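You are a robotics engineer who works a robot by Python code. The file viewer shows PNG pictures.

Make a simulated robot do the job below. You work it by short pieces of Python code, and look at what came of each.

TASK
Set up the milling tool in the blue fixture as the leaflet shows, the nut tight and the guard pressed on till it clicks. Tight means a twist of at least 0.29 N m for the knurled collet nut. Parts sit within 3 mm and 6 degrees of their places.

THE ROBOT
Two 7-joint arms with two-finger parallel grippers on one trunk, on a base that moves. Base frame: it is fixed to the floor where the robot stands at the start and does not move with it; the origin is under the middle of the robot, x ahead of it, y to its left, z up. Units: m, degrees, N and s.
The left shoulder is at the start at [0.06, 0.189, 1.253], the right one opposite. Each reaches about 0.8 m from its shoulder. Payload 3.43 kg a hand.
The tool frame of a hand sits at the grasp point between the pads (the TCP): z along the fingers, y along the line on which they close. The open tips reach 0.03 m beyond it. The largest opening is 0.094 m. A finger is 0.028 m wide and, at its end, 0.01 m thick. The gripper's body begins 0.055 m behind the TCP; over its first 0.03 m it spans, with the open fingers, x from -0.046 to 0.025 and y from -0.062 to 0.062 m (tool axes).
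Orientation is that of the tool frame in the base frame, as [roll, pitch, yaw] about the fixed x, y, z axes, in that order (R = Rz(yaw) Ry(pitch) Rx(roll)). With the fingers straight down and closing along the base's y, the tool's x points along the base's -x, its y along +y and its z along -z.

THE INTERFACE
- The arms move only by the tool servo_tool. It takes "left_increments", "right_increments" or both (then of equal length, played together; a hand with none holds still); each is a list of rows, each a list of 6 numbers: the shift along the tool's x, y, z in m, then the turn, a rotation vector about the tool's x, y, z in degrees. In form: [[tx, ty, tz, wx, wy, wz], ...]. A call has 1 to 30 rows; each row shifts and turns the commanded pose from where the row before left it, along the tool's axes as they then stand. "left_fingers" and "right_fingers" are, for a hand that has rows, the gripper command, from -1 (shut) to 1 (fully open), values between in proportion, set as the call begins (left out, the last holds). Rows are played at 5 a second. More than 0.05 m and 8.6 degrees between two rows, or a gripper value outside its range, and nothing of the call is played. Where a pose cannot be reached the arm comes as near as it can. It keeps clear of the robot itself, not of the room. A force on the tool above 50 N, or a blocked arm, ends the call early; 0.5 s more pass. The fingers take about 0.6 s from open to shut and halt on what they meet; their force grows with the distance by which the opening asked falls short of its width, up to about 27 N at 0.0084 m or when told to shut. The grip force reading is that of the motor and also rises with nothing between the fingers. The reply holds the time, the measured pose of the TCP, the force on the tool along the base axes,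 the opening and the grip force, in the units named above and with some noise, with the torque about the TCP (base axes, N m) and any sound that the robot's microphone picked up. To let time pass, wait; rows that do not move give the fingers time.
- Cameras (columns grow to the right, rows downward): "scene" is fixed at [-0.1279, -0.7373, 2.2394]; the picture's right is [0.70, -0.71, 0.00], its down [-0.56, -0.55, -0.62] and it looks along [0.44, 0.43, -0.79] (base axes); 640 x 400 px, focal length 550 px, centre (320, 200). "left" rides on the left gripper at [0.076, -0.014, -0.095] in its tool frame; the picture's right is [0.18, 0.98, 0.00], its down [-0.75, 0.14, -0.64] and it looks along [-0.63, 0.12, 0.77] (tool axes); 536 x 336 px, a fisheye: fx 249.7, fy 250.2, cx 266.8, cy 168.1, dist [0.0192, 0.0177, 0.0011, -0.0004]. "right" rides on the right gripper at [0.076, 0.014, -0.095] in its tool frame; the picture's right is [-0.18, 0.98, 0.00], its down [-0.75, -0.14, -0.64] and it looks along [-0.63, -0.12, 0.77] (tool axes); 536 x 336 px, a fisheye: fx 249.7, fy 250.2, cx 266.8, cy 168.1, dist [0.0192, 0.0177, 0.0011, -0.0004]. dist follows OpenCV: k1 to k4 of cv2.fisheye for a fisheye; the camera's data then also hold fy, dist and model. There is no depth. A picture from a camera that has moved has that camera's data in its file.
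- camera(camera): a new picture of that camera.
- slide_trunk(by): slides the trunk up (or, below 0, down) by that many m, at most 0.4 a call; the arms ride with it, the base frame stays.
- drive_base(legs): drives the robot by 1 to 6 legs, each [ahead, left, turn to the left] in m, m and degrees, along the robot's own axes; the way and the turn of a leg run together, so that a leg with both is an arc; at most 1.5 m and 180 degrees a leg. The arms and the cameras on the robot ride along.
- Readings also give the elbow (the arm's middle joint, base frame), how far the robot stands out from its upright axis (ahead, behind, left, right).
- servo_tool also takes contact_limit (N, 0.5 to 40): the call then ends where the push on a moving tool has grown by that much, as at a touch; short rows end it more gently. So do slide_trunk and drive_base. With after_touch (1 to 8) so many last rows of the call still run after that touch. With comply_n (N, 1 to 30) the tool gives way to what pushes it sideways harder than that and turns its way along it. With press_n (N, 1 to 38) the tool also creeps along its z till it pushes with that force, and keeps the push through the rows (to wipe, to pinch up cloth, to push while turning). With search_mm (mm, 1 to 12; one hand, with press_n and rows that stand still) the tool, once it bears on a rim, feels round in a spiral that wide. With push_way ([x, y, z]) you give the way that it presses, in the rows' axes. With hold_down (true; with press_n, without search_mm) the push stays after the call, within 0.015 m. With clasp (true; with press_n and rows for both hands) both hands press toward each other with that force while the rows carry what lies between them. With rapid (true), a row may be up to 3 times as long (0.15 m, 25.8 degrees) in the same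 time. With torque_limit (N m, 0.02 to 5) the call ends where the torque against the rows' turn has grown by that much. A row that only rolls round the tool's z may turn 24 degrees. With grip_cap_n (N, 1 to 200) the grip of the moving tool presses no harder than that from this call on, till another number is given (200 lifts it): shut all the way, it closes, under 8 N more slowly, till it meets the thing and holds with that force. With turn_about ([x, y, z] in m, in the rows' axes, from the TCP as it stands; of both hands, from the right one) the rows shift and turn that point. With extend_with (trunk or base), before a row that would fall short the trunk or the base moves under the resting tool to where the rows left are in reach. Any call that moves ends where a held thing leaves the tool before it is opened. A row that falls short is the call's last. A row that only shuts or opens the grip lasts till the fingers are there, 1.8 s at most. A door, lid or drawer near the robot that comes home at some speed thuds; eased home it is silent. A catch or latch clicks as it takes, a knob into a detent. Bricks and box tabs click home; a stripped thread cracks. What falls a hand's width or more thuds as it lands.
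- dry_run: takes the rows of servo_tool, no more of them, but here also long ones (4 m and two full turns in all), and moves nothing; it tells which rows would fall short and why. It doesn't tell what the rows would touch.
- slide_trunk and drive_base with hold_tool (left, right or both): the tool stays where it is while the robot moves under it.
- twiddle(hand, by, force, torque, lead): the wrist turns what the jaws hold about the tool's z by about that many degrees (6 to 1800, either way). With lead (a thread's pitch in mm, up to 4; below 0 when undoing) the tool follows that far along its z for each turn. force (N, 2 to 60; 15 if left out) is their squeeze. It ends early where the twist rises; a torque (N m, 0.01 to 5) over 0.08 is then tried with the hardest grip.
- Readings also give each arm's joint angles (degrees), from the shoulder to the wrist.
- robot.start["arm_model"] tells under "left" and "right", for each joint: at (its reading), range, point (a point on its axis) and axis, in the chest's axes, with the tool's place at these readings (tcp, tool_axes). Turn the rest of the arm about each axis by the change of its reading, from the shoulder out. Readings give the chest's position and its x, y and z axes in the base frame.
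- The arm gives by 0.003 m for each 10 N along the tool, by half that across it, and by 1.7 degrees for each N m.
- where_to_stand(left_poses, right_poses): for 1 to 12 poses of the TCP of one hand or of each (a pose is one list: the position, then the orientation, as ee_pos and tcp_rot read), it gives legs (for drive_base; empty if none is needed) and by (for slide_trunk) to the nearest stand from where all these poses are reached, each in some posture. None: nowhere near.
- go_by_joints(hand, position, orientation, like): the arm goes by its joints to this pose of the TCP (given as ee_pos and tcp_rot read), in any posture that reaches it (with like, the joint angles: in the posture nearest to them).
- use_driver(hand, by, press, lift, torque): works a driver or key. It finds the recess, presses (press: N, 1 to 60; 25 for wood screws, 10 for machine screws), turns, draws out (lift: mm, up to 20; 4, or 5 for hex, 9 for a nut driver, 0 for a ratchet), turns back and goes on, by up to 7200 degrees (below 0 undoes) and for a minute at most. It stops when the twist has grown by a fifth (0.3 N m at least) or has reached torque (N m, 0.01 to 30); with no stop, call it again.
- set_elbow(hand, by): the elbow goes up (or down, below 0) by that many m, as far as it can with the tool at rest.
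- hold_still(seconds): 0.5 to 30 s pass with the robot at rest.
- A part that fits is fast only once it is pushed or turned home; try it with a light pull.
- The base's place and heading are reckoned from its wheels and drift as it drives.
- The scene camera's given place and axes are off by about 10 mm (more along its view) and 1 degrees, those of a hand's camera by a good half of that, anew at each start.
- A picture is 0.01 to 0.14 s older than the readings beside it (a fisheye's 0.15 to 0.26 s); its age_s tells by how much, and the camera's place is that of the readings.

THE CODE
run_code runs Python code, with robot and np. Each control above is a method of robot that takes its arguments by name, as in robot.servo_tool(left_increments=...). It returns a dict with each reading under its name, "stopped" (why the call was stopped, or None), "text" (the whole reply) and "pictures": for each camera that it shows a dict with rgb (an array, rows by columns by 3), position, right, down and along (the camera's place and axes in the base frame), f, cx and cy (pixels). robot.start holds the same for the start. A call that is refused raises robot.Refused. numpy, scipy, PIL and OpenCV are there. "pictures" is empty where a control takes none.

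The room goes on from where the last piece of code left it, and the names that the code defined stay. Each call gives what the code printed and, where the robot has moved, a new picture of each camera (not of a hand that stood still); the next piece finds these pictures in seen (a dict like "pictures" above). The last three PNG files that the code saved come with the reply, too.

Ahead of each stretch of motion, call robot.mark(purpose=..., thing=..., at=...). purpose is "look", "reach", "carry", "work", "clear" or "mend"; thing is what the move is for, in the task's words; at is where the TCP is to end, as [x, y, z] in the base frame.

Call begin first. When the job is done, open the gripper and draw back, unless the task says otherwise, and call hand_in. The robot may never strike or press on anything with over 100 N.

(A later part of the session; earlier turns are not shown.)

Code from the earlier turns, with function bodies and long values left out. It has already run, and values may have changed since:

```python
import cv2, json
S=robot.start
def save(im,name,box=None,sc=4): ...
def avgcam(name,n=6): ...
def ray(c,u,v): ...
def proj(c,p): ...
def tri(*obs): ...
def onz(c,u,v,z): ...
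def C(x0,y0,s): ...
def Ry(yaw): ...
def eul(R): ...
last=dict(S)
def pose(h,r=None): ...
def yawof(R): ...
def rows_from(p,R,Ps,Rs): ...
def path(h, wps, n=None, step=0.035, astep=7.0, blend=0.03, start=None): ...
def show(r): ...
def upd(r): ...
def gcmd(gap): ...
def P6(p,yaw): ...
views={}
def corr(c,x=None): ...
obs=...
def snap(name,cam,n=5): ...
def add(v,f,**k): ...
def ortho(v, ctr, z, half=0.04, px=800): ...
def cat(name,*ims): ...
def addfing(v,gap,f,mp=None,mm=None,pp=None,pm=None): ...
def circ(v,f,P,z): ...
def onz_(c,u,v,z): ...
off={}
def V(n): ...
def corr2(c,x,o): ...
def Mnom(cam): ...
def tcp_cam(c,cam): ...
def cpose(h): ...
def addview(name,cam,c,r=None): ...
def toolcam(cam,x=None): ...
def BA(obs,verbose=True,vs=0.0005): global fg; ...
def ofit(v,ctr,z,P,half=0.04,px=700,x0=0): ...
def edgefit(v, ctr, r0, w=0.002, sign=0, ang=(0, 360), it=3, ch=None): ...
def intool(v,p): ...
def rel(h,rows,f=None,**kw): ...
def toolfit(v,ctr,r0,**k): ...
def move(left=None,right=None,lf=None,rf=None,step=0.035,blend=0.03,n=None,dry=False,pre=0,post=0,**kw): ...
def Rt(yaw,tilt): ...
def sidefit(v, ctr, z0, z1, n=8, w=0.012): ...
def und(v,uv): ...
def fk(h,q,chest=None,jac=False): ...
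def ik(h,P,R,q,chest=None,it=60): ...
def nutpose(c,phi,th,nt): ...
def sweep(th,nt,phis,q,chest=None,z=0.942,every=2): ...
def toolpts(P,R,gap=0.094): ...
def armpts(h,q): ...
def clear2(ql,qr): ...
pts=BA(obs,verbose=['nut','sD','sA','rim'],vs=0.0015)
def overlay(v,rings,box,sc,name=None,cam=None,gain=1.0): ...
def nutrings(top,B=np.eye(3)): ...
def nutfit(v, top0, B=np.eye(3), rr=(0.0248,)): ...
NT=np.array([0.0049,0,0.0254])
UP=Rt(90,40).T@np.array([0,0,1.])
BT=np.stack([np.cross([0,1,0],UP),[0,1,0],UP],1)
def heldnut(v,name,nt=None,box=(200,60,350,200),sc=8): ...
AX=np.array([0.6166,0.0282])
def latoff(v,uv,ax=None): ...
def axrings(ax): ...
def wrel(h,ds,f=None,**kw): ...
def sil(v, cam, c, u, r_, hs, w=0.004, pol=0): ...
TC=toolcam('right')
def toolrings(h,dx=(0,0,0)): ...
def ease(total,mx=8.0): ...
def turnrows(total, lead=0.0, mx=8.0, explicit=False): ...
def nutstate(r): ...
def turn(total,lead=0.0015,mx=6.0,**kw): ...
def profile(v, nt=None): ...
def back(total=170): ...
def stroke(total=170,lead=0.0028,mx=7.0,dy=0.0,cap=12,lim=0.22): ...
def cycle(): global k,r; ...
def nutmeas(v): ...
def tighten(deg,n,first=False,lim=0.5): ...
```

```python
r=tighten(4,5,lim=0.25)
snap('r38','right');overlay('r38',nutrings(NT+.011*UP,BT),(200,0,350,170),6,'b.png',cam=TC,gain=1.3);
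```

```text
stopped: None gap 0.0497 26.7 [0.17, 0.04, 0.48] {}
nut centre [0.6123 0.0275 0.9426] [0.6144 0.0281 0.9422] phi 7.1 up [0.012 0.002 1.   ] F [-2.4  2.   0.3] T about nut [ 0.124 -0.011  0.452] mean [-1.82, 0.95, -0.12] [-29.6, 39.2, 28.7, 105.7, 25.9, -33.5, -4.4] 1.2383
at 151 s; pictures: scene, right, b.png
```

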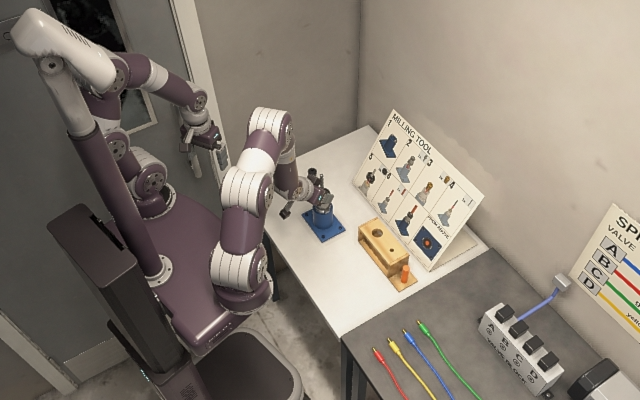

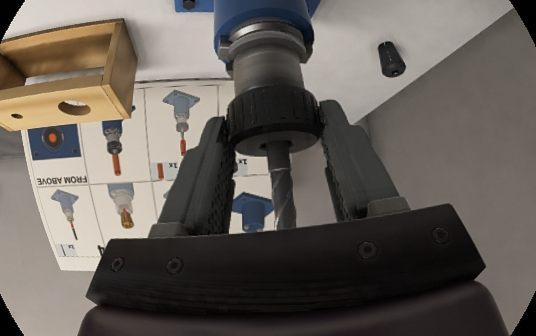

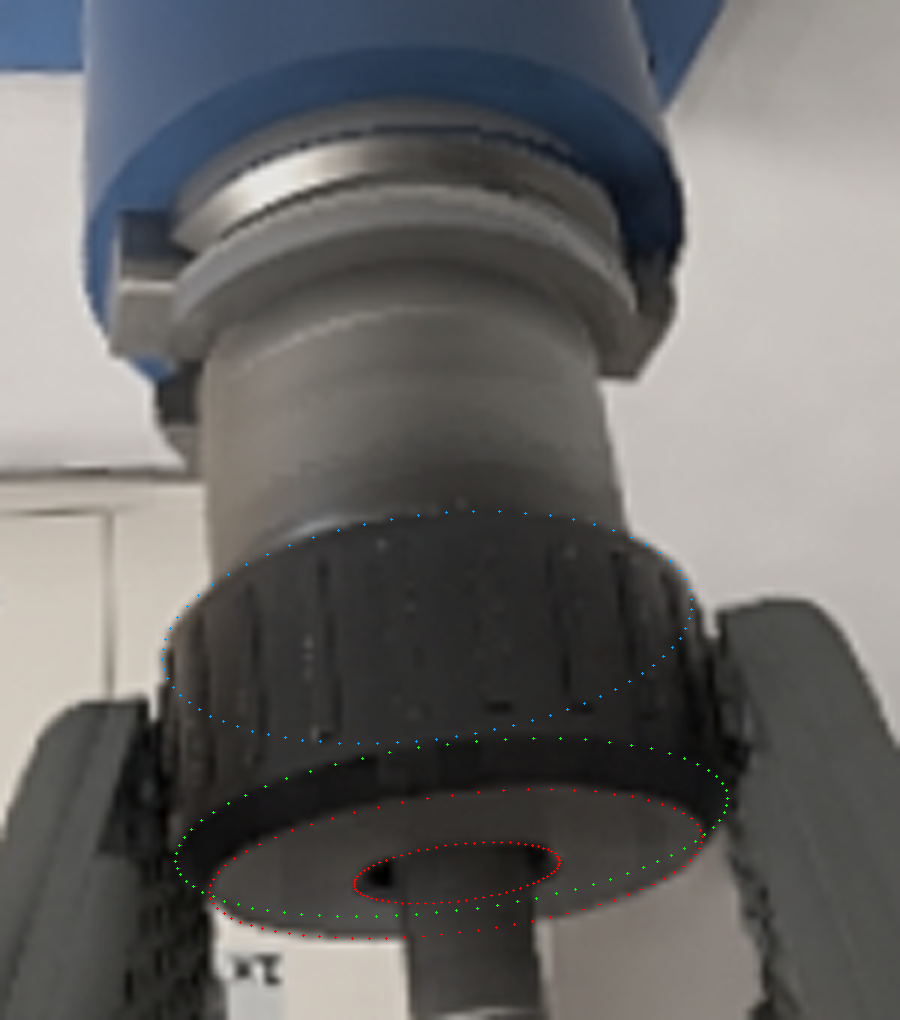

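```python
P_,R_=cpose('right');G=pts['guard'];print(G)
for d,ph in((0.07,7),(0.09,7),(0.08,20)):
    Pa=P_-d*R_[:,2]+[0,-0.0,0];qa,e=ik('right',Pa,Rt(ph,40),last['right_joint angles'])
    qb,e2=ik('right',np.array([G[0],G[1],0.95]),Ry(75),[19,55,10,85,0,30,-94]);print(d,qa.round(0),qb.round(0),e,e2)
    for t in np.linspace(0,1,9):
        p,R=fk('right',qa+(qb-qa)*t);T=toolpts(p,R,.066);print('  ',round(t,2),p.round(3),R[:,2].round(2),'minz',T[:,2].min().round(3),'maxx',T[:,0].max().round(3),'axis d',np.linalg.norm(T[:,:2]-AX,axis=1).min().round(3))
```

```text
[ 0.62604934 -0.2968651   0.87469484]
0.07 [-33.  26.  29. 118.  29. -35.  -4.] [ 19.  55.   9.  84.  -0.  32. -94.] 1.6301963901203063e-06 1.0268916056903679e-07
   0.0 [0.558 0.021 1.019] [ 0.64  0.08 -0.77] minz 0.987 maxx 0.594 axis d 0.053
   0.12 [0.582 0.002 1.004] [ 0.57  0.07 -0.82] minz 0.968 maxx 0.621 axis d 0.028
   0.25 [ 0.604 -0.024  0.992] [ 0.5   0.06 -0.87] minz 0.952 maxx 0.646 axis d 0.005
   0.38 [ 0.622 -0.056  0.98 ] [ 0.42  0.05 -0.91] minz 0.94 maxx 0.668 axis d 0.017
   0.5 [ 0.636 -0.095  0.971] [ 0.34  0.04 -0.94] minz 0.93 maxx 0.688 axis d 0.048
   0.62 [ 0.645 -0.139  0.963] [ 0.26  0.03 -0.96] minz 0.923 maxx 0.705 axis d 0.094
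   0.75 [ 0.646 -0.189  0.957] [ 0.18  0.02 -0.98] minz 0.919 maxx 0.712 axis d 0.146
   0.88 [ 0.64  -0.242  0.953] [ 0.09  0.01 -1.  ] minz 0.918 maxx 0.71 axis d 0.205
   1.0 [ 0.626 -0.297  0.95 ] [ 0. -0. -1.] minz 0.92 maxx 0.698 axis d 0.267
0.09 [-34.  23.  29. 122.  31. -34.  -5.] [ 19.  55.   9.  84.  -0.  32. -94.] 1.9055417559568422e-08 1.0268916056903679e-07
   0.0 [0.546 0.02  1.035] [ 0.64  0.08 -0.77] minz 1.003 maxx 0.581 axis d 0.061
   0.12 [0.571 0.003 1.019] [ 0.57  0.07 -0.82] minz 0.982 maxx 0.61 axis d 0.037
   0.25 [ 0.595 -0.021  1.005] [ 0.5   0.06 -0.87] minz 0.965 maxx 0.637 axis d 0.012
   0.38 [ 0.615 -0.052  0.992] [ 0.42  0.05 -0.91] minz 0.951 maxx 0.661 axis d 0.021
   0.5 [ 0.632 -0.091  0.981] [ 0.35  0.04 -0.94] minz 0.939 maxx 0.683 axis d 0.045
   0.62 [ 0.642 -0.135  0.971] [ 0.27  0.03 -0.96] minz 0.931 maxx 0.701 axis d 0.09
   0.75 [ 0.645 -0.186  0.962] [ 0.18  0.02 -0.98] minz 0.924 maxx 0.71 axis d 0.144
   0.88 [ 0.64  -0.24   0.955] [ 0.09  0.01 -1.  ] minz 0.921 maxx 0.709 axis d 0.203
   1.0 [ 0.626 -0.297  0.95 ] [ 0. -0. -1.] minz 0.92 maxx 0.698 axis d 0.267
0.08 [-27.  23.  32. 121.   8. -35.  -1.] [ 19.  55.   9.  84.  -0.  32. -94.] 4.936451413369458e-09 1.0268916056903679e-07
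   0.0 [0.552 0.02  1.027] [ 0.6   0.22 -0.77] minz 0.995 maxx 0.596 axis d 0.045
   0.12 [ 0.578 -0.007  1.012] [ 0.55  0.16 -0.82] minz 0.975 maxx 0.623 axis d 0.035
   0.25 [ 0.6   -0.039  0.998] [ 0.49  0.1  -0.87] minz 0.957 maxx 0.647 axis d 0.024
   0.38 [ 0.618 -0.075  0.986] [ 0.42  0.06 -0.91] minz 0.944 maxx 0.667 axis d 0.041
   0.5 [ 0.631 -0.116  0.976] [ 0.34  0.02 -0.94] minz 0.933 maxx 0.685 axis d 0.072
   0.62 [ 0.639 -0.159  0.967] [ 0.26 -0.   -0.97] minz 0.926 maxx 0.699 axis d 0.114
   0.75 [ 0.641 -0.204  0.959] [ 0.17 -0.01 -0.98] minz 0.922 maxx 0.707 axis d 0.162
   0.88 [ 0.637 -0.25   0.954] [ 0.09 -0.01 -1.  ] minz 0.92 maxx 0.706 axis d 0.213
   1.0 [ 0.626 -0.297  0.95 ] [ 0. -0. -1.] minz 0.92 maxx 0.698 axis d 0.267
at 151 s; pictures: none, as the robot has not moved
```

```python
Pa=P_-0.088*R_[:,2]
WR=[(Pa,Rt(7,40)),((0.56,-0.15,1.035),Rt(7,40))]
robot.mark(purpose='clear',thing='collet nut',at=[0.56,-0.15,1.035])
# let go first, look at the nut from where the hand stands, then draw back
move(right=WR,rf=gcmd(0.072),pre=1,step=0.032,blend=0.03)
l39=snap('l39','left');s39=snap('s39','scene');r39=snap('r39','right')
qa=np.array(last['right_joint angles']);qb,e2=ik('right',np.array([G[0],G[1],0.94]),Ry(75),[19,55,10,85,0,30,-94]);print(qa,qb.round(0))
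for t in np.linspace(0,1,9):
    p,R=fk('right',qa+(qb-qa)*t);T=toolpts(p,R,.072);print('  ',round(t,2),p.round(3),R[:,2].round(2),'minz',T[:,2].min().round(3),'maxx',T[:,0].max().round(3),'axis d',np.linalg.norm(T[:,:2]-AX,axis=1).min().round(3))
save(l39['rgb'],'a.png',(20,50,160,190),7);save(r39['rgb'],'b.png',None,2.5)
```

```text
left [0.3883 0.2458 1.1408] yaw 20.0 [179.8, -0.1, -160.0] F [-0.5, -0.6, -0.3] T [-0.02, 0.02, -0.02] gap 0.0939 0.1
right [ 0.5593 -0.1511  1.035 ] yaw 6.2 [179.7, 40.7, -173.8] F [0.4, -0.4, -0.6] T [-0.01, 0.03, -0.04] gap 0.0716 0.1
stopped None clock 154.1 {"right joints allow a turn about the tool's z of": [170.0, -170.0]}
  cam-pose right [ 0.5592 -0.1511  1.0329] yaw 6.2 z [ 0.6467  0.0753 -0.759 ]
[  3.6  17.6  34.7 126.  -10.7 -39.    0.7] [ 19.  57.   9.  83.  -0.  31. -94.]
   0.0 [ 0.559 -0.148  1.036] [ 0.65  0.08 -0.76] minz 1.004 maxx 0.595 axis d 0.129
   0.12 [ 0.577 -0.169  1.019] [ 0.58  0.03 -0.81] minz 0.981 maxx 0.616 axis d 0.136
   0.25 [ 0.592 -0.19   1.003] [ 0.51 -0.01 -0.86] minz 0.96 maxx 0.634 axis d 0.147
   0.38 [ 0.603 -0.211  0.989] [ 0.43 -0.04 -0.9 ] minz 0.944 maxx 0.65 axis d 0.162
   0.5 [ 0.612 -0.231  0.976] [ 0.34 -0.06 -0.94] minz 0.932 maxx 0.664 axis d 0.181
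   0.62 [ 0.619 -0.249  0.964] [ 0.26 -0.07 -0.96] minz 0.922 maxx 0.679 axis d 0.2
   0.75 [ 0.623 -0.267  0.954] [ 0.17 -0.06 -0.98] minz 0.916 maxx 0.69 axis d 0.221
   0.88 [ 0.626 -0.283  0.946] [ 0.08 -0.03 -1.  ] minz 0.912 maxx 0.696 axis d 0.243
   1.0 [ 0.626 -0.297  0.94 ] [ 0. -0. -1.] minz 0.91 maxx 0.698 axis d 0.267
at 154 s; pictures: scene, right, a.png, b.png
```

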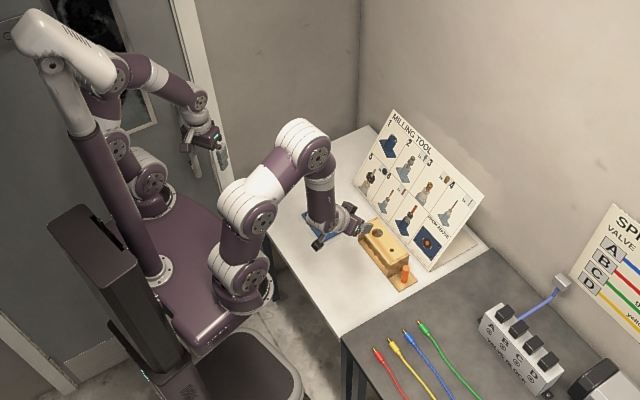

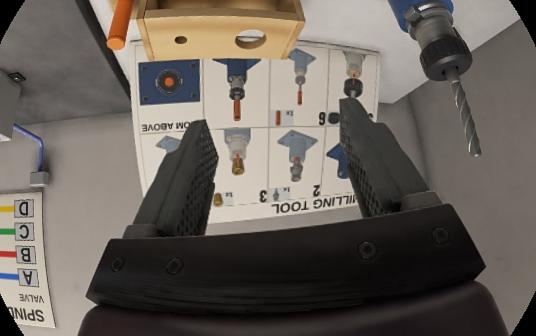

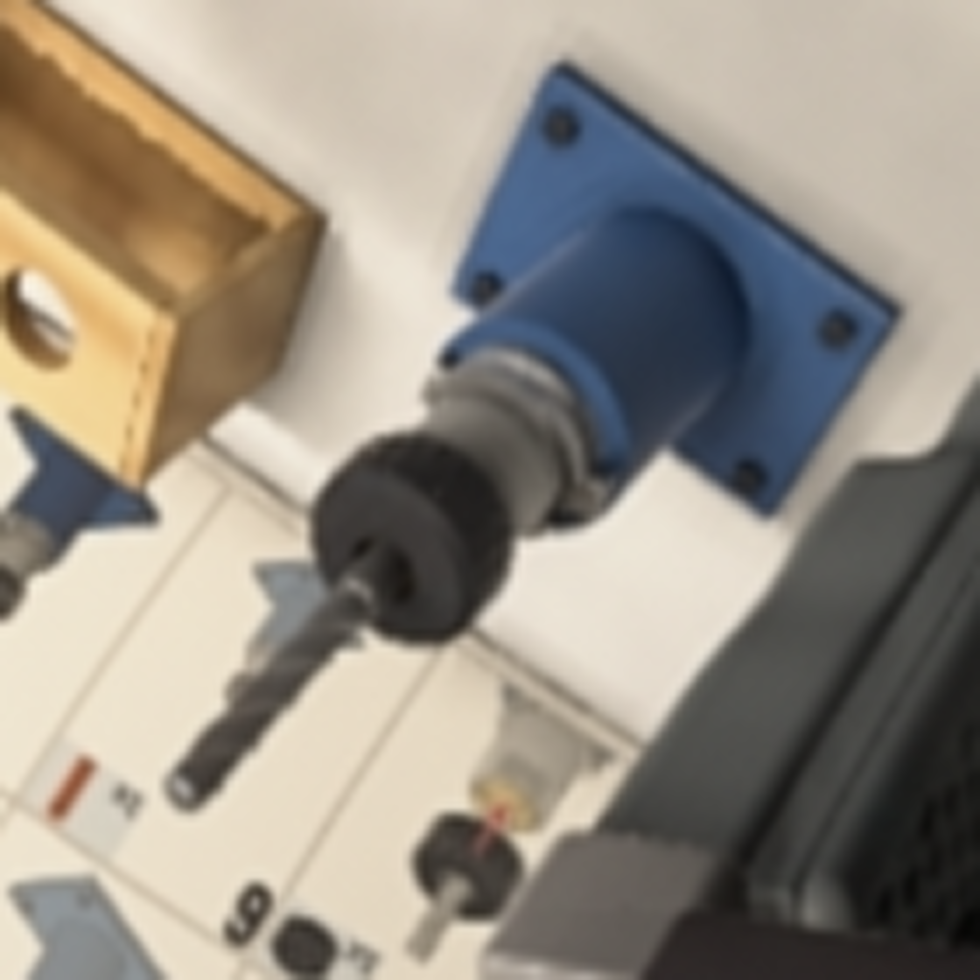

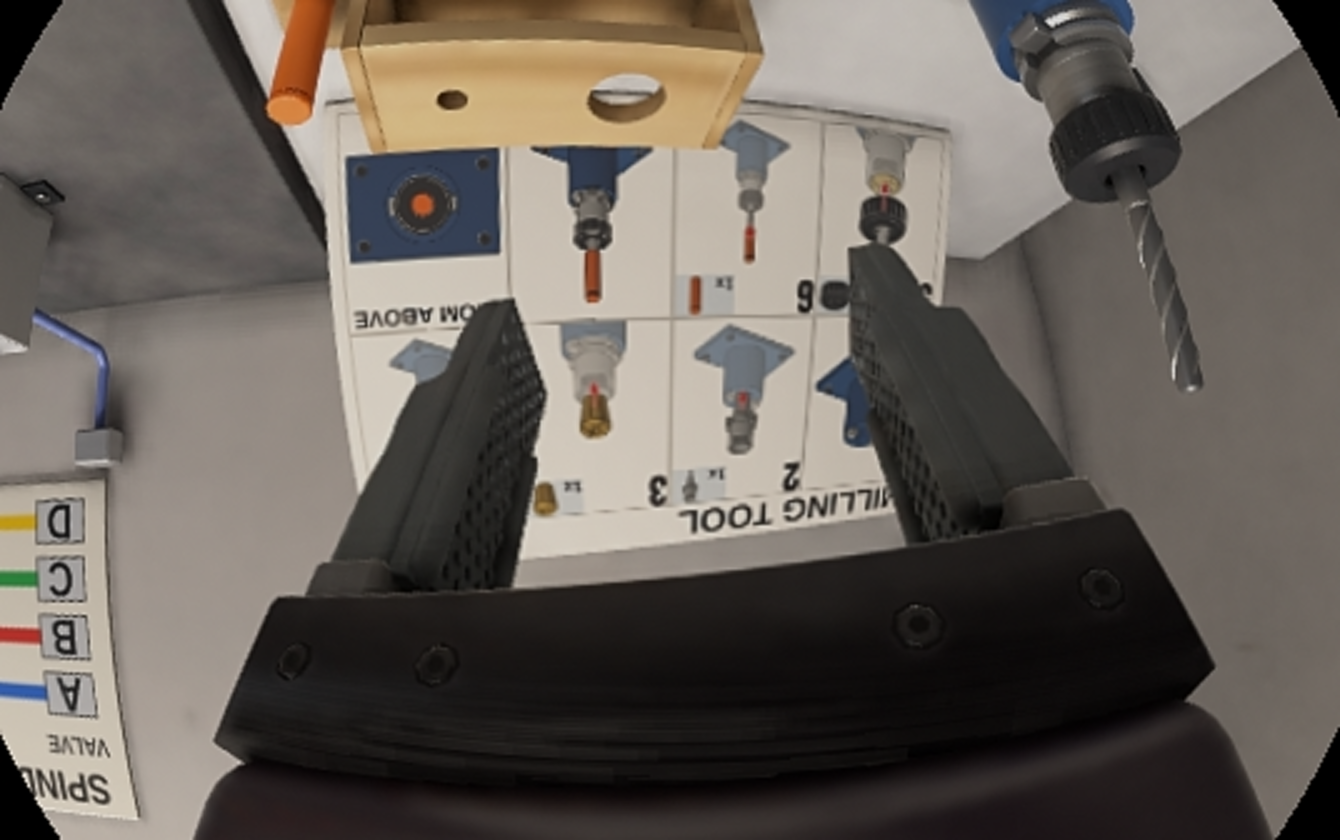

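```python
robot.mark(purpose='reach',thing='orange guard',at=[float(G[0]),float(G[1]),0.86])
r=upd(robot.go_by_joints(hand='right',position=[float(G[0]),float(G[1]),0.935],orientation=[float(x) for x in eul(Ry(75))],like=[float(x) for x in qb]))
print(r['right_joint angles'],r['chest position'])
r40=snap('r40','right');save(r40['rgb'],'a.png',(170,20,390,230),5)
save(r39['rgb'],'b.png',(400,0,520,170),6)
```

```text
left [0.3886 0.2454 1.1409] yaw 20.0 [179.8, -0.1, -160.0] F [0.8, -1.0, -0.4] T [0.01, -0.01, 0.0] gap 0.0939 0.1
right [ 0.6262 -0.2962  0.9352] yaw 74.9 [179.7, -0.2, -105.1] F [0.3, 0.4, -0.1] T [-0.02, -0.03, 0.0] gap 0.0716 0.1
stopped None clock 156.1 {}
[18.3, 58.2, 7.6, 83.5, -0.2, 30.9, -93.2] [0.1306, 0.0392, 1.2394]
at 156 s; pictures: scene, right, a.png, b.png
```

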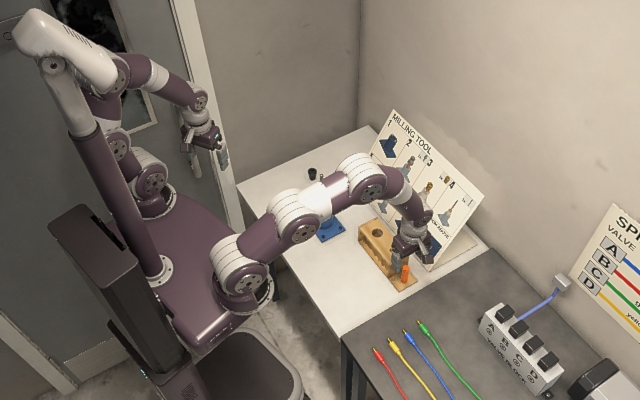

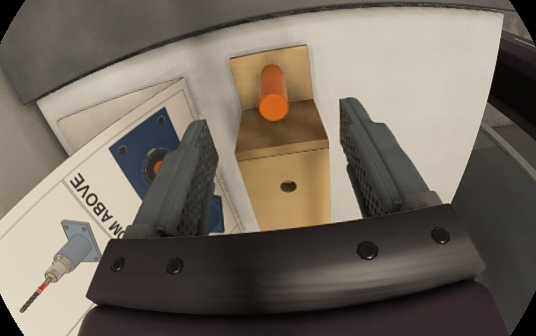

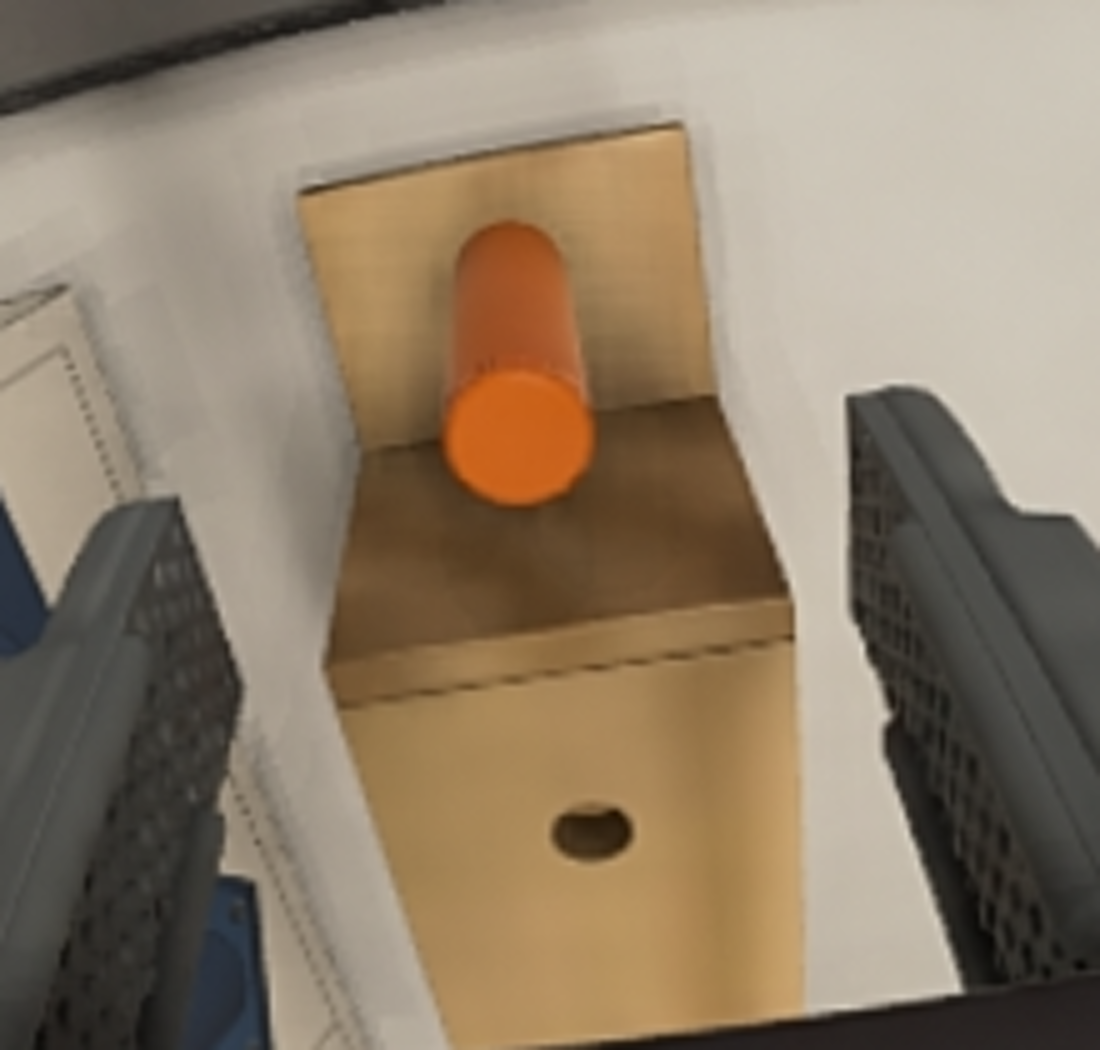

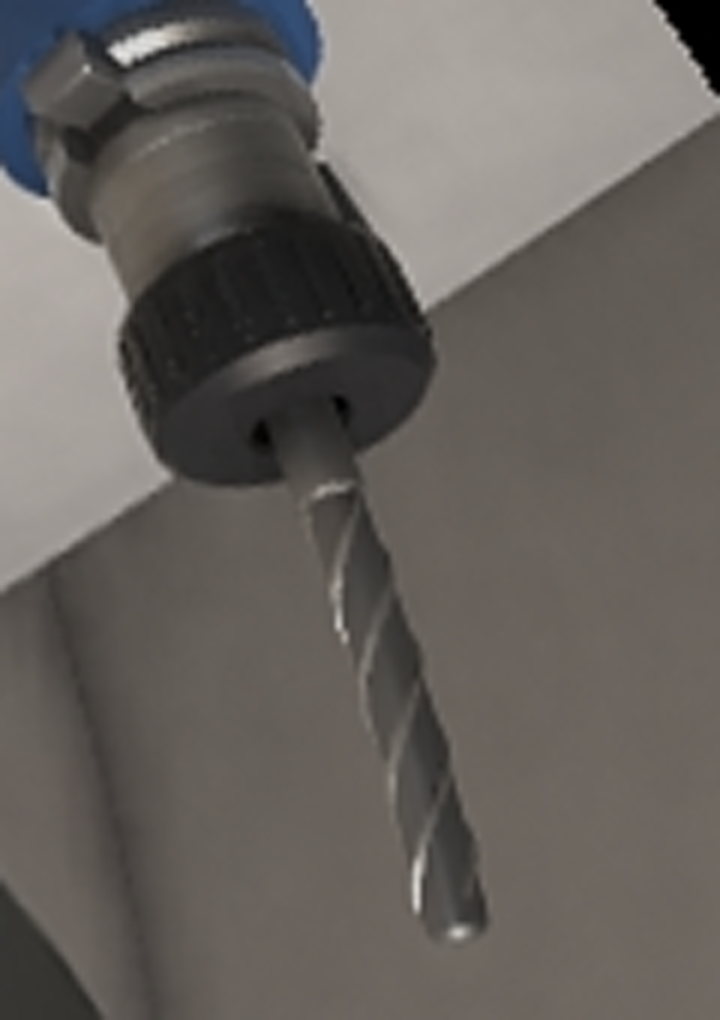

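```python
R40=C(170,20,5);Z25=C(0,0,2.5);R39=C(400,0,6);L39=C(20,50,7)
add('r40',R40,guard=(519,437),st1=(792,601),st4=(793,636),st0=(682,124))
add('r39',Z25,guard=(289,106),st1=(341,49),st2=(763,53));add('r39',R39,ctop=(457,930))
add('l39',L39,sA=(561,127),sB=(837,328),sC=(747,477),ctop=(185,790))
pts=BA(obs,verbose=['guard','ctop','st1','rim','st0'],vs=0.0015)
G=pts['guard'];print('guard in tool',intool('r40',G).round(4))
print(circ('r40',R40,[(444,437),(594,437),(519,368),(519,506),(465,388),(573,388),(468,487),(572,486)],G[2])[:2])
for z in(0.804,0.806,0.808):print(circ('r40',R40,[(456,272),(470,238),(508,221),(548,237),(564,268)],z)[:2])
for v,u in(('r39',R39(457,930)),('r39',R39(335,505)),('r39',R39(300,425)),('l39',L39(185,790)),('l39',L39(352,603))):print(v,latoff(v,u))
```

```text
scene [-2.5 -0.2  6. ] [ 0.72 -0.86  1.13] +- [8.  7.8 5.8]
left [  4.6   5.6 -11.1] [-0.44  0.71  0.8 ] +- [0.4 0.7 1. ]
right [-4.6  1.6  7.1] [ 0.4   0.27 -0.79] +- [0.3 0.6 0.9]
finger [0.0136 0.0296 0.001 ] res [ 0.3  0.2  0.6  2.1 -0.2  0.2 -0.1 -0.6  0.4 -0.2 -0.2 -0.6 -0.2  0.2
 -0.   0.3  0.  -0.1  0.  -1.5  1.2  0.1 -0.3  0.1  0.   0.2  0.2 -0.3
 -0.4  0.5 -0.5 -0.  -0.2 -0.1  0.3 -0.3 -0.2  0.1 -0.3 -0.3  0.   0.2
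 -0.3  0.2]
{'l0': [-0.1, 0.9, -0.1], 'l1': [1.3, 0.3, -0.2], 'l12': [-0.5, -0.2, -0.2], 'l13': [-0.9, -0.4, 0.5], 'l14': [0.4, -0.4, -0.5], 'l15': [-0.3, 0.9, 0.3], 'l20': [0.8, -0.5, 0.6], 'l39': [0.0, -0.4, 0.9], 'l9': [0.8, -0.6, -0.5], 'r0': [-1.1, 1.0, 0.2], 'r1': [1.3, 1.4, 0.8], 'r15': [-0.2, 0.7, -0.1], 'r2': [-0.1, 0.3, -1.0], 'r20': [1.0, -1.0, -0.1], 'r21': [-1.4, -1.2, -1.6], 'r3': [-0.4, -1.2, 1.0], 'r39': [-0.3, 1.2, 1.3], 'r40': [-0.7, 0.7, -0.3], 'r5': [-0.4, 1.2, 1.5], 'r7': [-1.2, -1.2, 0.6], 'r8': [0.9, 0.2, -2.8], 'r9': [0.6, -0.8, -1.1]}
guard [ 0.6263 -0.2971  0.8743] [0.7 0.7 1.1] [('s0', 0.1), ('r0', 0.4), ('l0', 0.5), ('r1', 0.2), ('l1', 0.1), ('r2', 0.4), ('r3', 0.5), ('r40', 0.3), ('r39', 0.7)]
st0 [ 0.5879 -0.3098  0.8021] [0.7 0.8 1.3] [('s0', 0.5), ('r0', 0.5), ('l0', 0.5), ('r1', 0.3), ('l1', 0.3), ('r2', 0.4), ('r3', 0.7), ('r40', 0.3)]
st1 [ 0.6006 -0.2588  0.8767] [0.6 0.6 1.1] [('r2', 0.0), ('r3', 0.3), ('r9', 0.1), ('r15', 0.3), ('r40', 0.2), ('r39', 0.4)]
rim [0.6165 0.0281 0.9405] [0.6 0.5 1.2] [('r8', 0.4), ('r7', 0.4), ('l12', 0.1), ('l14', 0.1)]
ctop [0.6152 0.0284 1.0353] [1.1 1.  1.3] [('r39', 0.1), ('l39', 0.1)]
guard in tool [-0.0003 -0.0001  0.0595]
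(array([ 0.62654881, -0.29677793,  0.8742553 ]), np.float64(0.010064083288410627))
(array([ 0.62661434, -0.2970923 ,  0.804     ]), np.float64(0.009774839997822953))
(array([ 0.62637272, -0.29769471,  0.806     ]), np.float64(0.009686295562660709))
(array([ 0.62613111, -0.29829712,  0.808     ]), np.float64(0.009597751127487092))
r39 (1.11, 1.0353, array([-0.73,  0.68]))
r39 (1.14, 0.9672, array([-0.73,  0.68]))
r39 (0.28, 0.9525, array([-0.73,  0.68]))
l39 (-0.54, 1.0343, array([0.52, 0.86]))
l39 (-0.52, 0.9673, array([0.52, 0.86]))
at 156 s; pictures: none, as the robot has not moved
```

```python
rel('right',[[-0.0003,-0.0001,0.011],[0,0,0.021],[0,0,0.021],[0,0,0.014],[0,0,0.007]],f=gcmd(0.038))
r41=snap('r41','right')
P_,R_=views['r41']['tcp'];g=intool('r41',G);c=edgefit('r41',G,0.0100,w=0.003,sign=-1,ch=[1,0,-1],ang=(-10,160));print(g.round(4),intool('r41',c[0]).round(4),c[1:])
save(r41['rgb'],'a.png',(190,50,370,230),6)
```

```text
left [0.3884 0.2453 1.1409] yaw 20.1 [179.7, 0.0, -159.9] F [0.3, 0.7, -0.6] T [0.01, 0.01, -0.02] gap 0.0939 0.1
right [ 0.6263 -0.2961  0.8607] yaw 74.9 [179.7, -0.2, -105.1] F [-0.2, 0.8, -0.2] T [-0.01, 0.02, -0.01] gap 0.0378 0.1
stopped None clock 157.6 {"right joints allow a turn about the tool's z of": [260.0, -80.0]}
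  cam-pose right [ 0.626  -0.2964  0.8579] yaw 75.0 z [-0.0072 -0.0012 -1.    ]
[ 0.0007 -0.0004 -0.0164] [ 0.0003  0.0003 -0.0164] (np.float64(0.009232414873163697), 0.00017896789346176153)
at 158 s; pictures: scene, right, a.png
```

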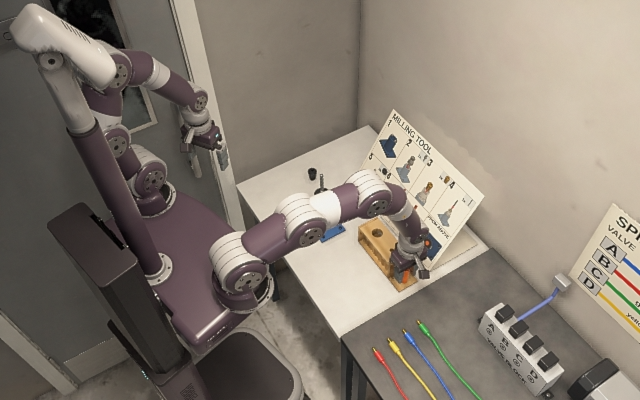

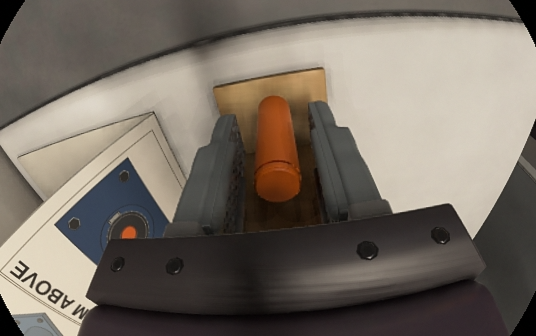

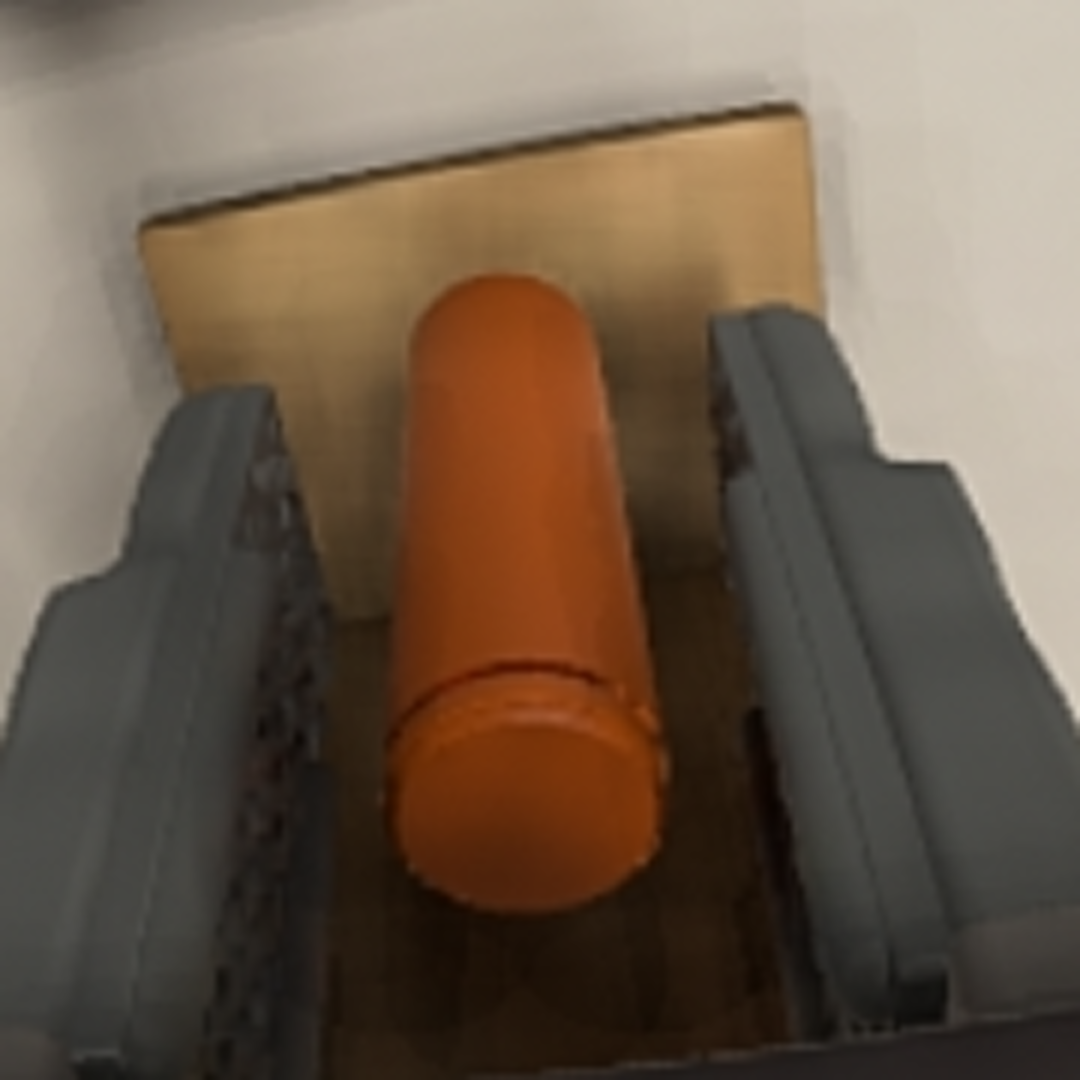

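```python
rel('right',[[0,0.0002,0],[0],[0]],f=-1)
r42=snap('r42','right');save(r42['rgb'],'a.png',(190,50,370,230),6)
a,b=cpose('right'),pose('right');p=(a[0]+b[0])/2
CT=np.array([0.6156,0.0284,1.036])
WR=[((p[0],p[1],0.97),75),((0.615,-0.12,1.108),75),((CT[0],CT[1],1.108),75),((CT[0],CT[1],1.098),75)]
move(right=WR,dry=True)
```

```text
left [0.3886 0.2453 1.1408] yaw 20.1 [179.7, 0.0, -159.9] F [-0.5, -0.5, -0.2] T [0.0, -0.02, 0.02] gap 0.0939 0.1
right [ 0.6271 -0.2983  0.8609] yaw 74.7 [179.6, -0.1, -105.3] F [0.7, 0.4, 0.2] T [0.01, 0.0, -0.02] gap 0.0191 26.9
stopped None clock 158.5 {'left_mean force': [-0.07, 0.26, -0.03], 'right_mean force': [0.14, 0.04, -0.04], "right joints allow a turn about the tool's z of": [260.0, -80.0]}
  cam-pose right [ 0.6271 -0.2982  0.8593] yaw 74.9 z [-0.0058 -0.0007 -1.    ]
16 every row is in reach
at 159 s; pictures: scene, right, a.png
```

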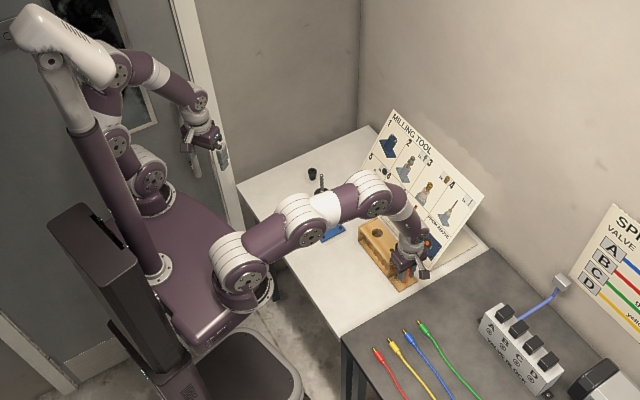

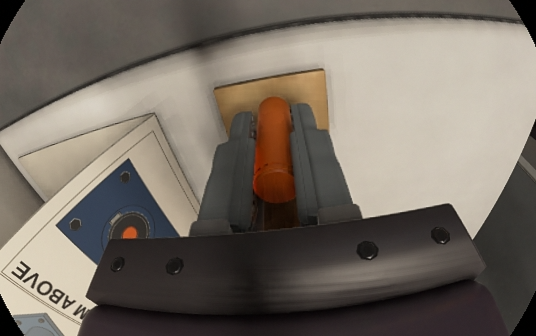

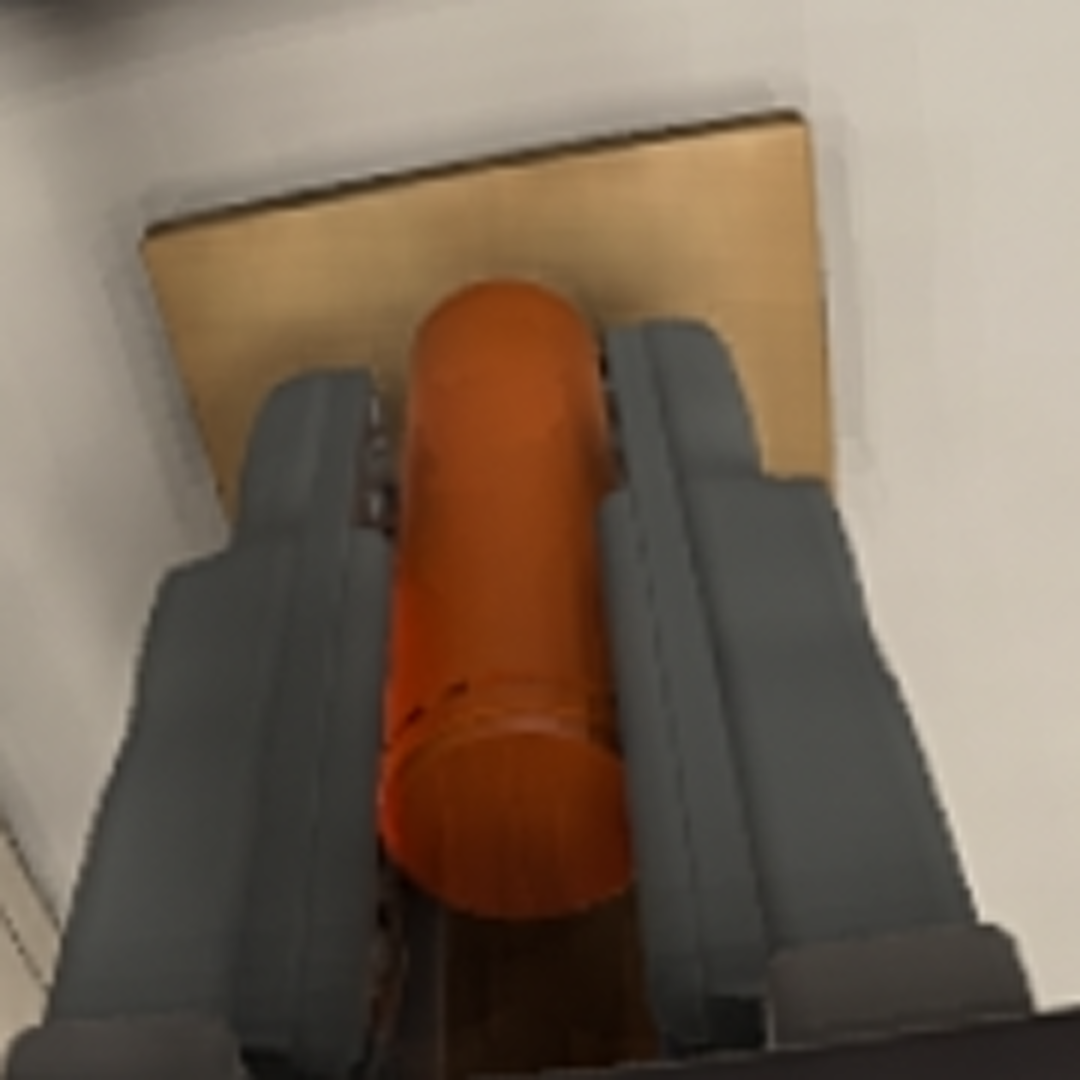

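```python
robot.mark(purpose='carry',thing='orange guard',at=[float(CT[0]),float(CT[1]),1.03])
move(right=WR,step=0.028,blend=0.03)
r43=snap('r43','right');l43=snap('l43','left',8);off['l43']=off['l39'].copy()
print(last['right_joint angles'],last['chest position'])
save(r43['rgb'],'a.png',(210,20,340,140),9);save(l43['rgb'],'b.png',(0,110,100,210),11)
```

```text
left [0.3875 0.2465 1.1402] yaw 20.1 [179.8, 0.0, -159.9] F [0.8, 0.4, 0.8] T [-0.01, 0.0, -0.04] gap 0.0939 0.0
right [0.613  0.0288 1.1005] yaw 75.2 [-179.8, 0.1, -104.8] F [0.2, -0.1, -0.1] T [0.01, -0.03, 0.0] gap 0.0191 27.2
stopped None clock 163.5 {"right joints allow a turn about the tool's z of": [220.0, -120.0]}
  cam-pose right [0.6128 0.0304 1.0997] yaw 75.2 z [ 0.0034  0.0005 -1.    ]
[-23.1, 39.2, 5.3, 88.4, 0.0, 46.8, -52.3] [0.1293, 0.0411, 1.252]
at 164 s; pictures: scene, right, a.png, b.png
```

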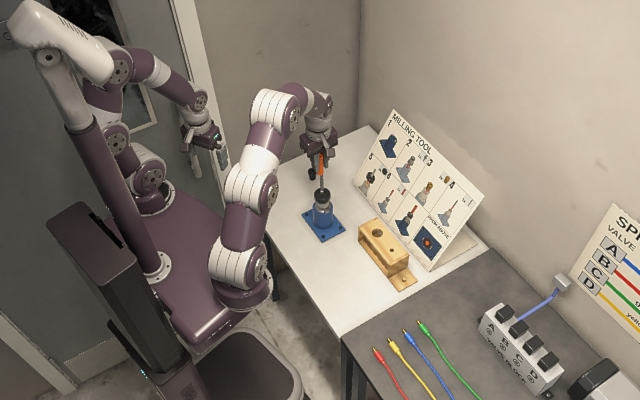

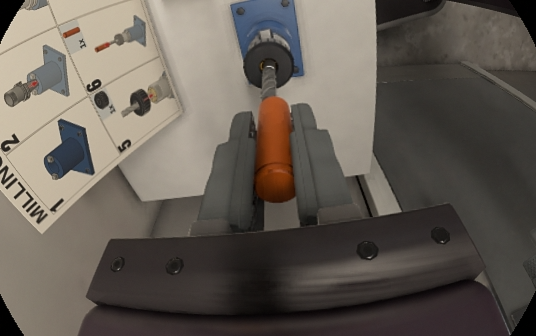

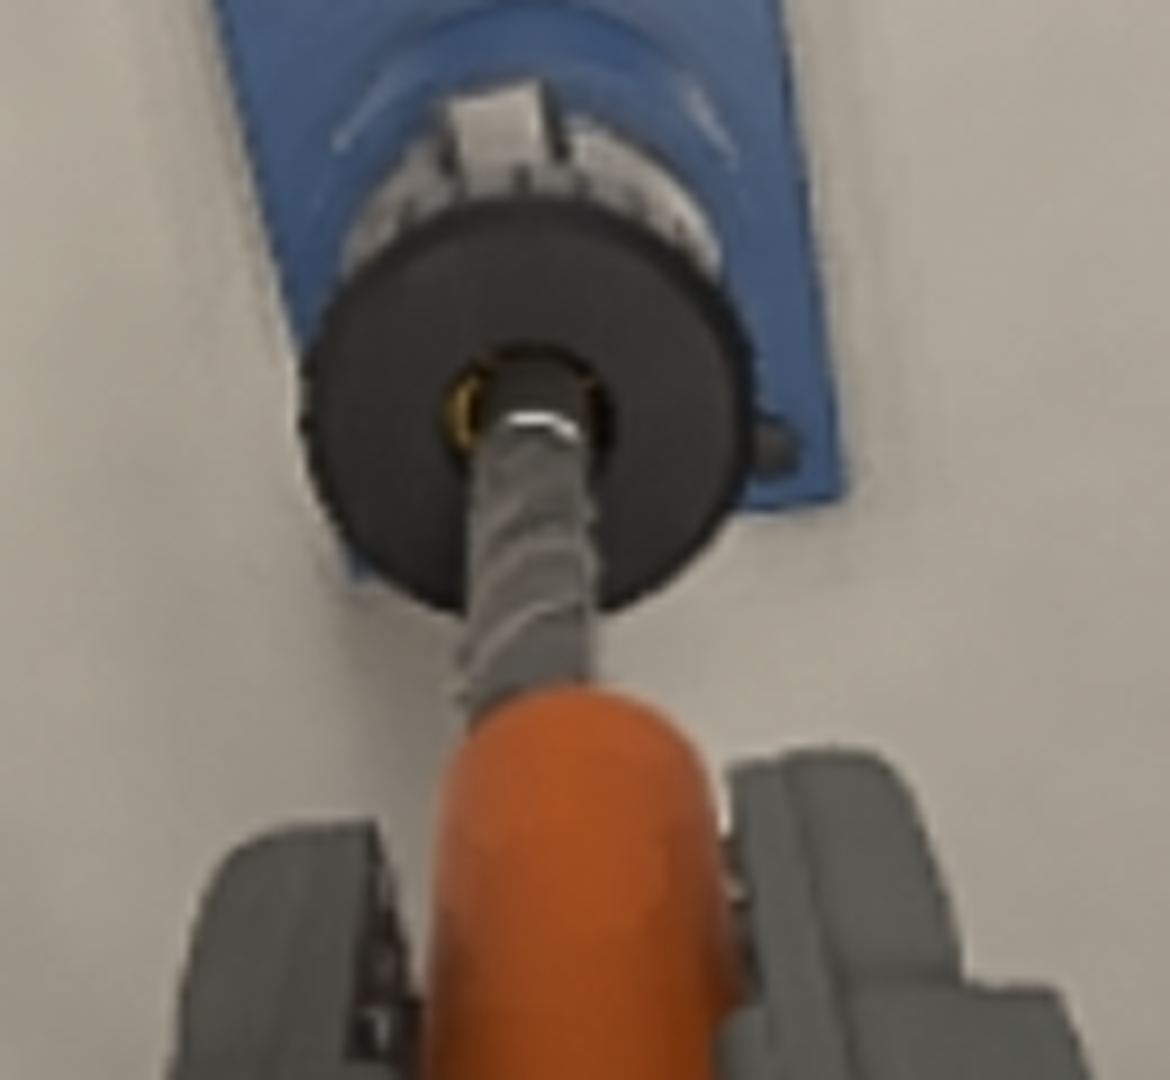

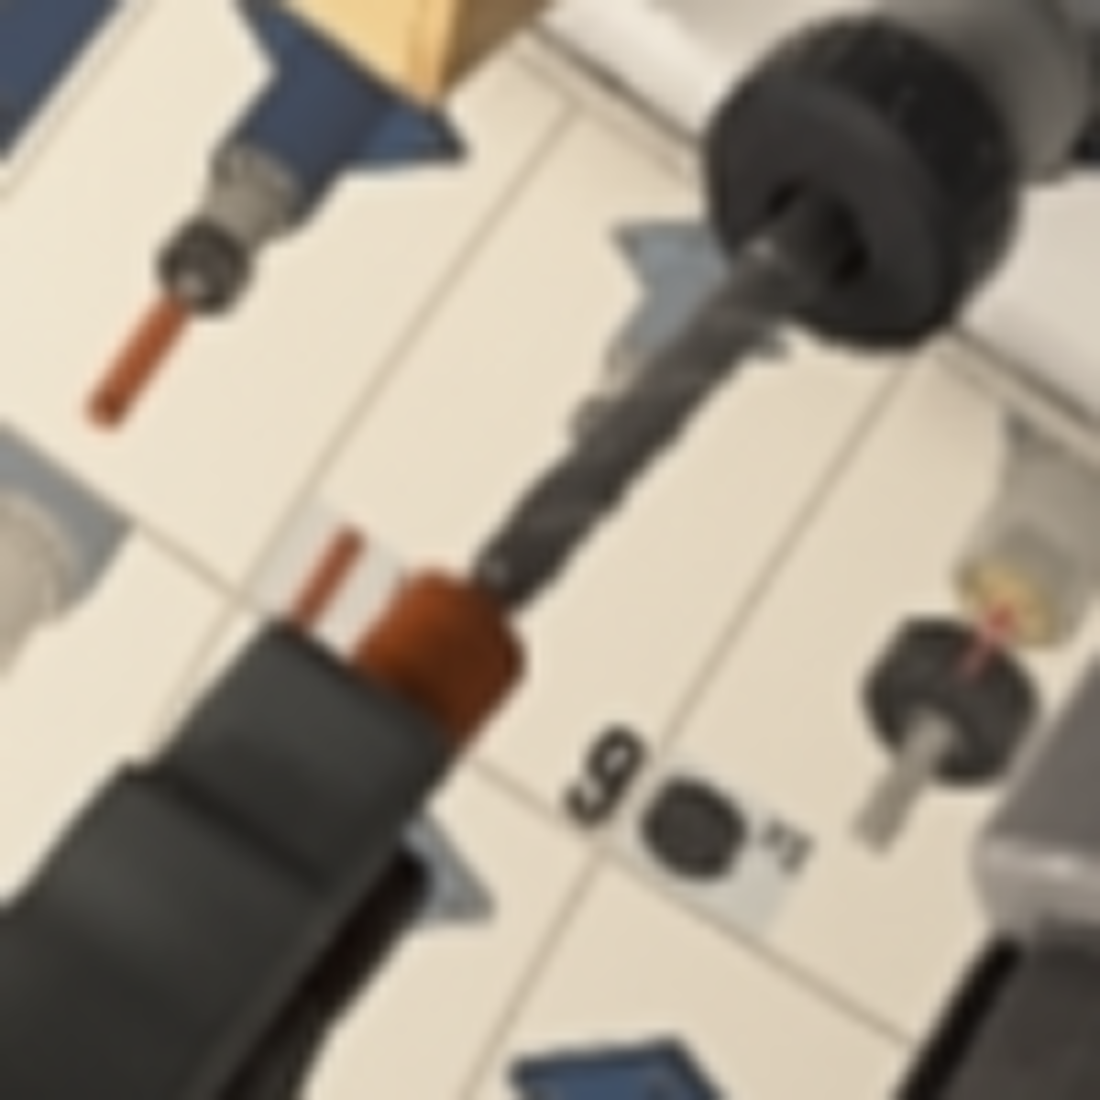

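```python
Zv=np.array([0,0,1.]);c0=np.array([CT[0],CT[1],0.])
print('L cutter',*sil('l43',V('l43'),c0,Zv,0.0058,[1.008,1.012,1.016,1.02,1.024,1.028,1.032],w=0.004,pol=1),sep='\n')
print('L guard',*sil('l43',V('l43'),c0,Zv,0.0098,[1.048,1.05,1.052,1.054,1.056,1.058,1.06,1.062],w=0.004,pol=1),sep='\n')
print('R cutter',*sil('r43',V('r43'),c0,Zv,0.0058,[1.008,1.012,1.016,1.02,1.024],w=0.004,pol=1),sep='\n')
A=C(210,20,9)
for nm,u in[('nut hole',(530,420)),('c low',(532,480)),('c',(530,600)),('c top',(524,690)),('g mouth',(579,815)),('g',(578,1000))]:print('R',nm,latoff('r43',A(*u),CT[:2]))
print('g top',latoff('r43',(274.8,186),CT[:2]))
TC=toolcam('right')
q=np.array([onz_(TC,*A(*u),0.0555) for u in[(445,805),(470,740),(520,700),(575,686),(640,700),(695,750),(714,810)]])[:,:2]
s=np.linalg.lstsq(np.c_[2*q,np.ones(len(q))],(q**2).sum(1),rcond=None)[0];print('mouth in tool',s[:2].round(4),np.sqrt(s[2]+s[:2]@s[:2]))
c=edgefit('r43',[0.6150,0.0295,0.9535],0.0215,w=0.002);print(c,intool('r43',c[0]).round(4))
c,rr,e=circ('r43',A,[(445,420),(470,362),(530,340),(592,362),(615,420),(603,462),(458,462)],0.9535);print(c,rr,intool('r43',c).round(4))
```

```text
L cutter
[[1008.     -2.75    0.65]
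 [1012.     -1.4    -1.2 ]
 [1016.     -1.4    -0.6 ]
 [1020.     -1.05   -0.55]
 [1024.     -1.9    -0.7 ]
 [1028.     -1.25   -0.75]
 [1032.     -1.5    -0.8 ]]
[ 0.51  0.86 -0.  ]
0.3489
L guard
[[1048.     -0.95    0.35]
 [1050.     -0.9     0.1 ]
 [1052.     -1.05   -0.15]
 [1054.     -0.65    0.25]
 [1056.     -0.55   -0.05]
 [1058.     -0.75   -0.15]
 [1060.     -0.85   -0.35]
 [1062.     -0.45    0.25]]
[ 0.51  0.86 -0.  ]
0.3489
R cutter
[[1008.     -0.1     3.  ]
 [1012.     -0.95   -0.15]
 [1016.      1.35   -1.85]
 [1020.     -0.65   -0.15]
 [1024.     -0.25   -0.95]]
[-0.91  0.42  0.  ]
0.0711
R nut hole (-0.37, 0.9498, array([-0.91,  0.42]))
R c low (-0.12, 0.9712, array([-0.91,  0.42]))
R c (-0.24, 1.0052, array([-0.91,  0.42]))
R c top (-0.67, 1.0252, array([-0.91,  0.43]))
R g mouth (3.3, 1.0477, array([-0.93,  0.37]))
R g (2.85, 1.0729, array([-0.93,  0.38]))
g top (2.67, 1.1164, array([-0.92,  0.38]))
mouth in tool [-0.0005  0.0001] 0.00962547675144884
(array([0.61666119, 0.02864524, 0.9535    ]), np.float64(0.02305367173240352), 0.0002442940378999045) [ 0.0009 -0.0038  0.1463]
[0.61545279 0.02729354 0.9535    ] 0.009099087750997307 [ 0.0025 -0.0029  0.1463]
at 164 s; pictures: none, as the robot has not moved
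```

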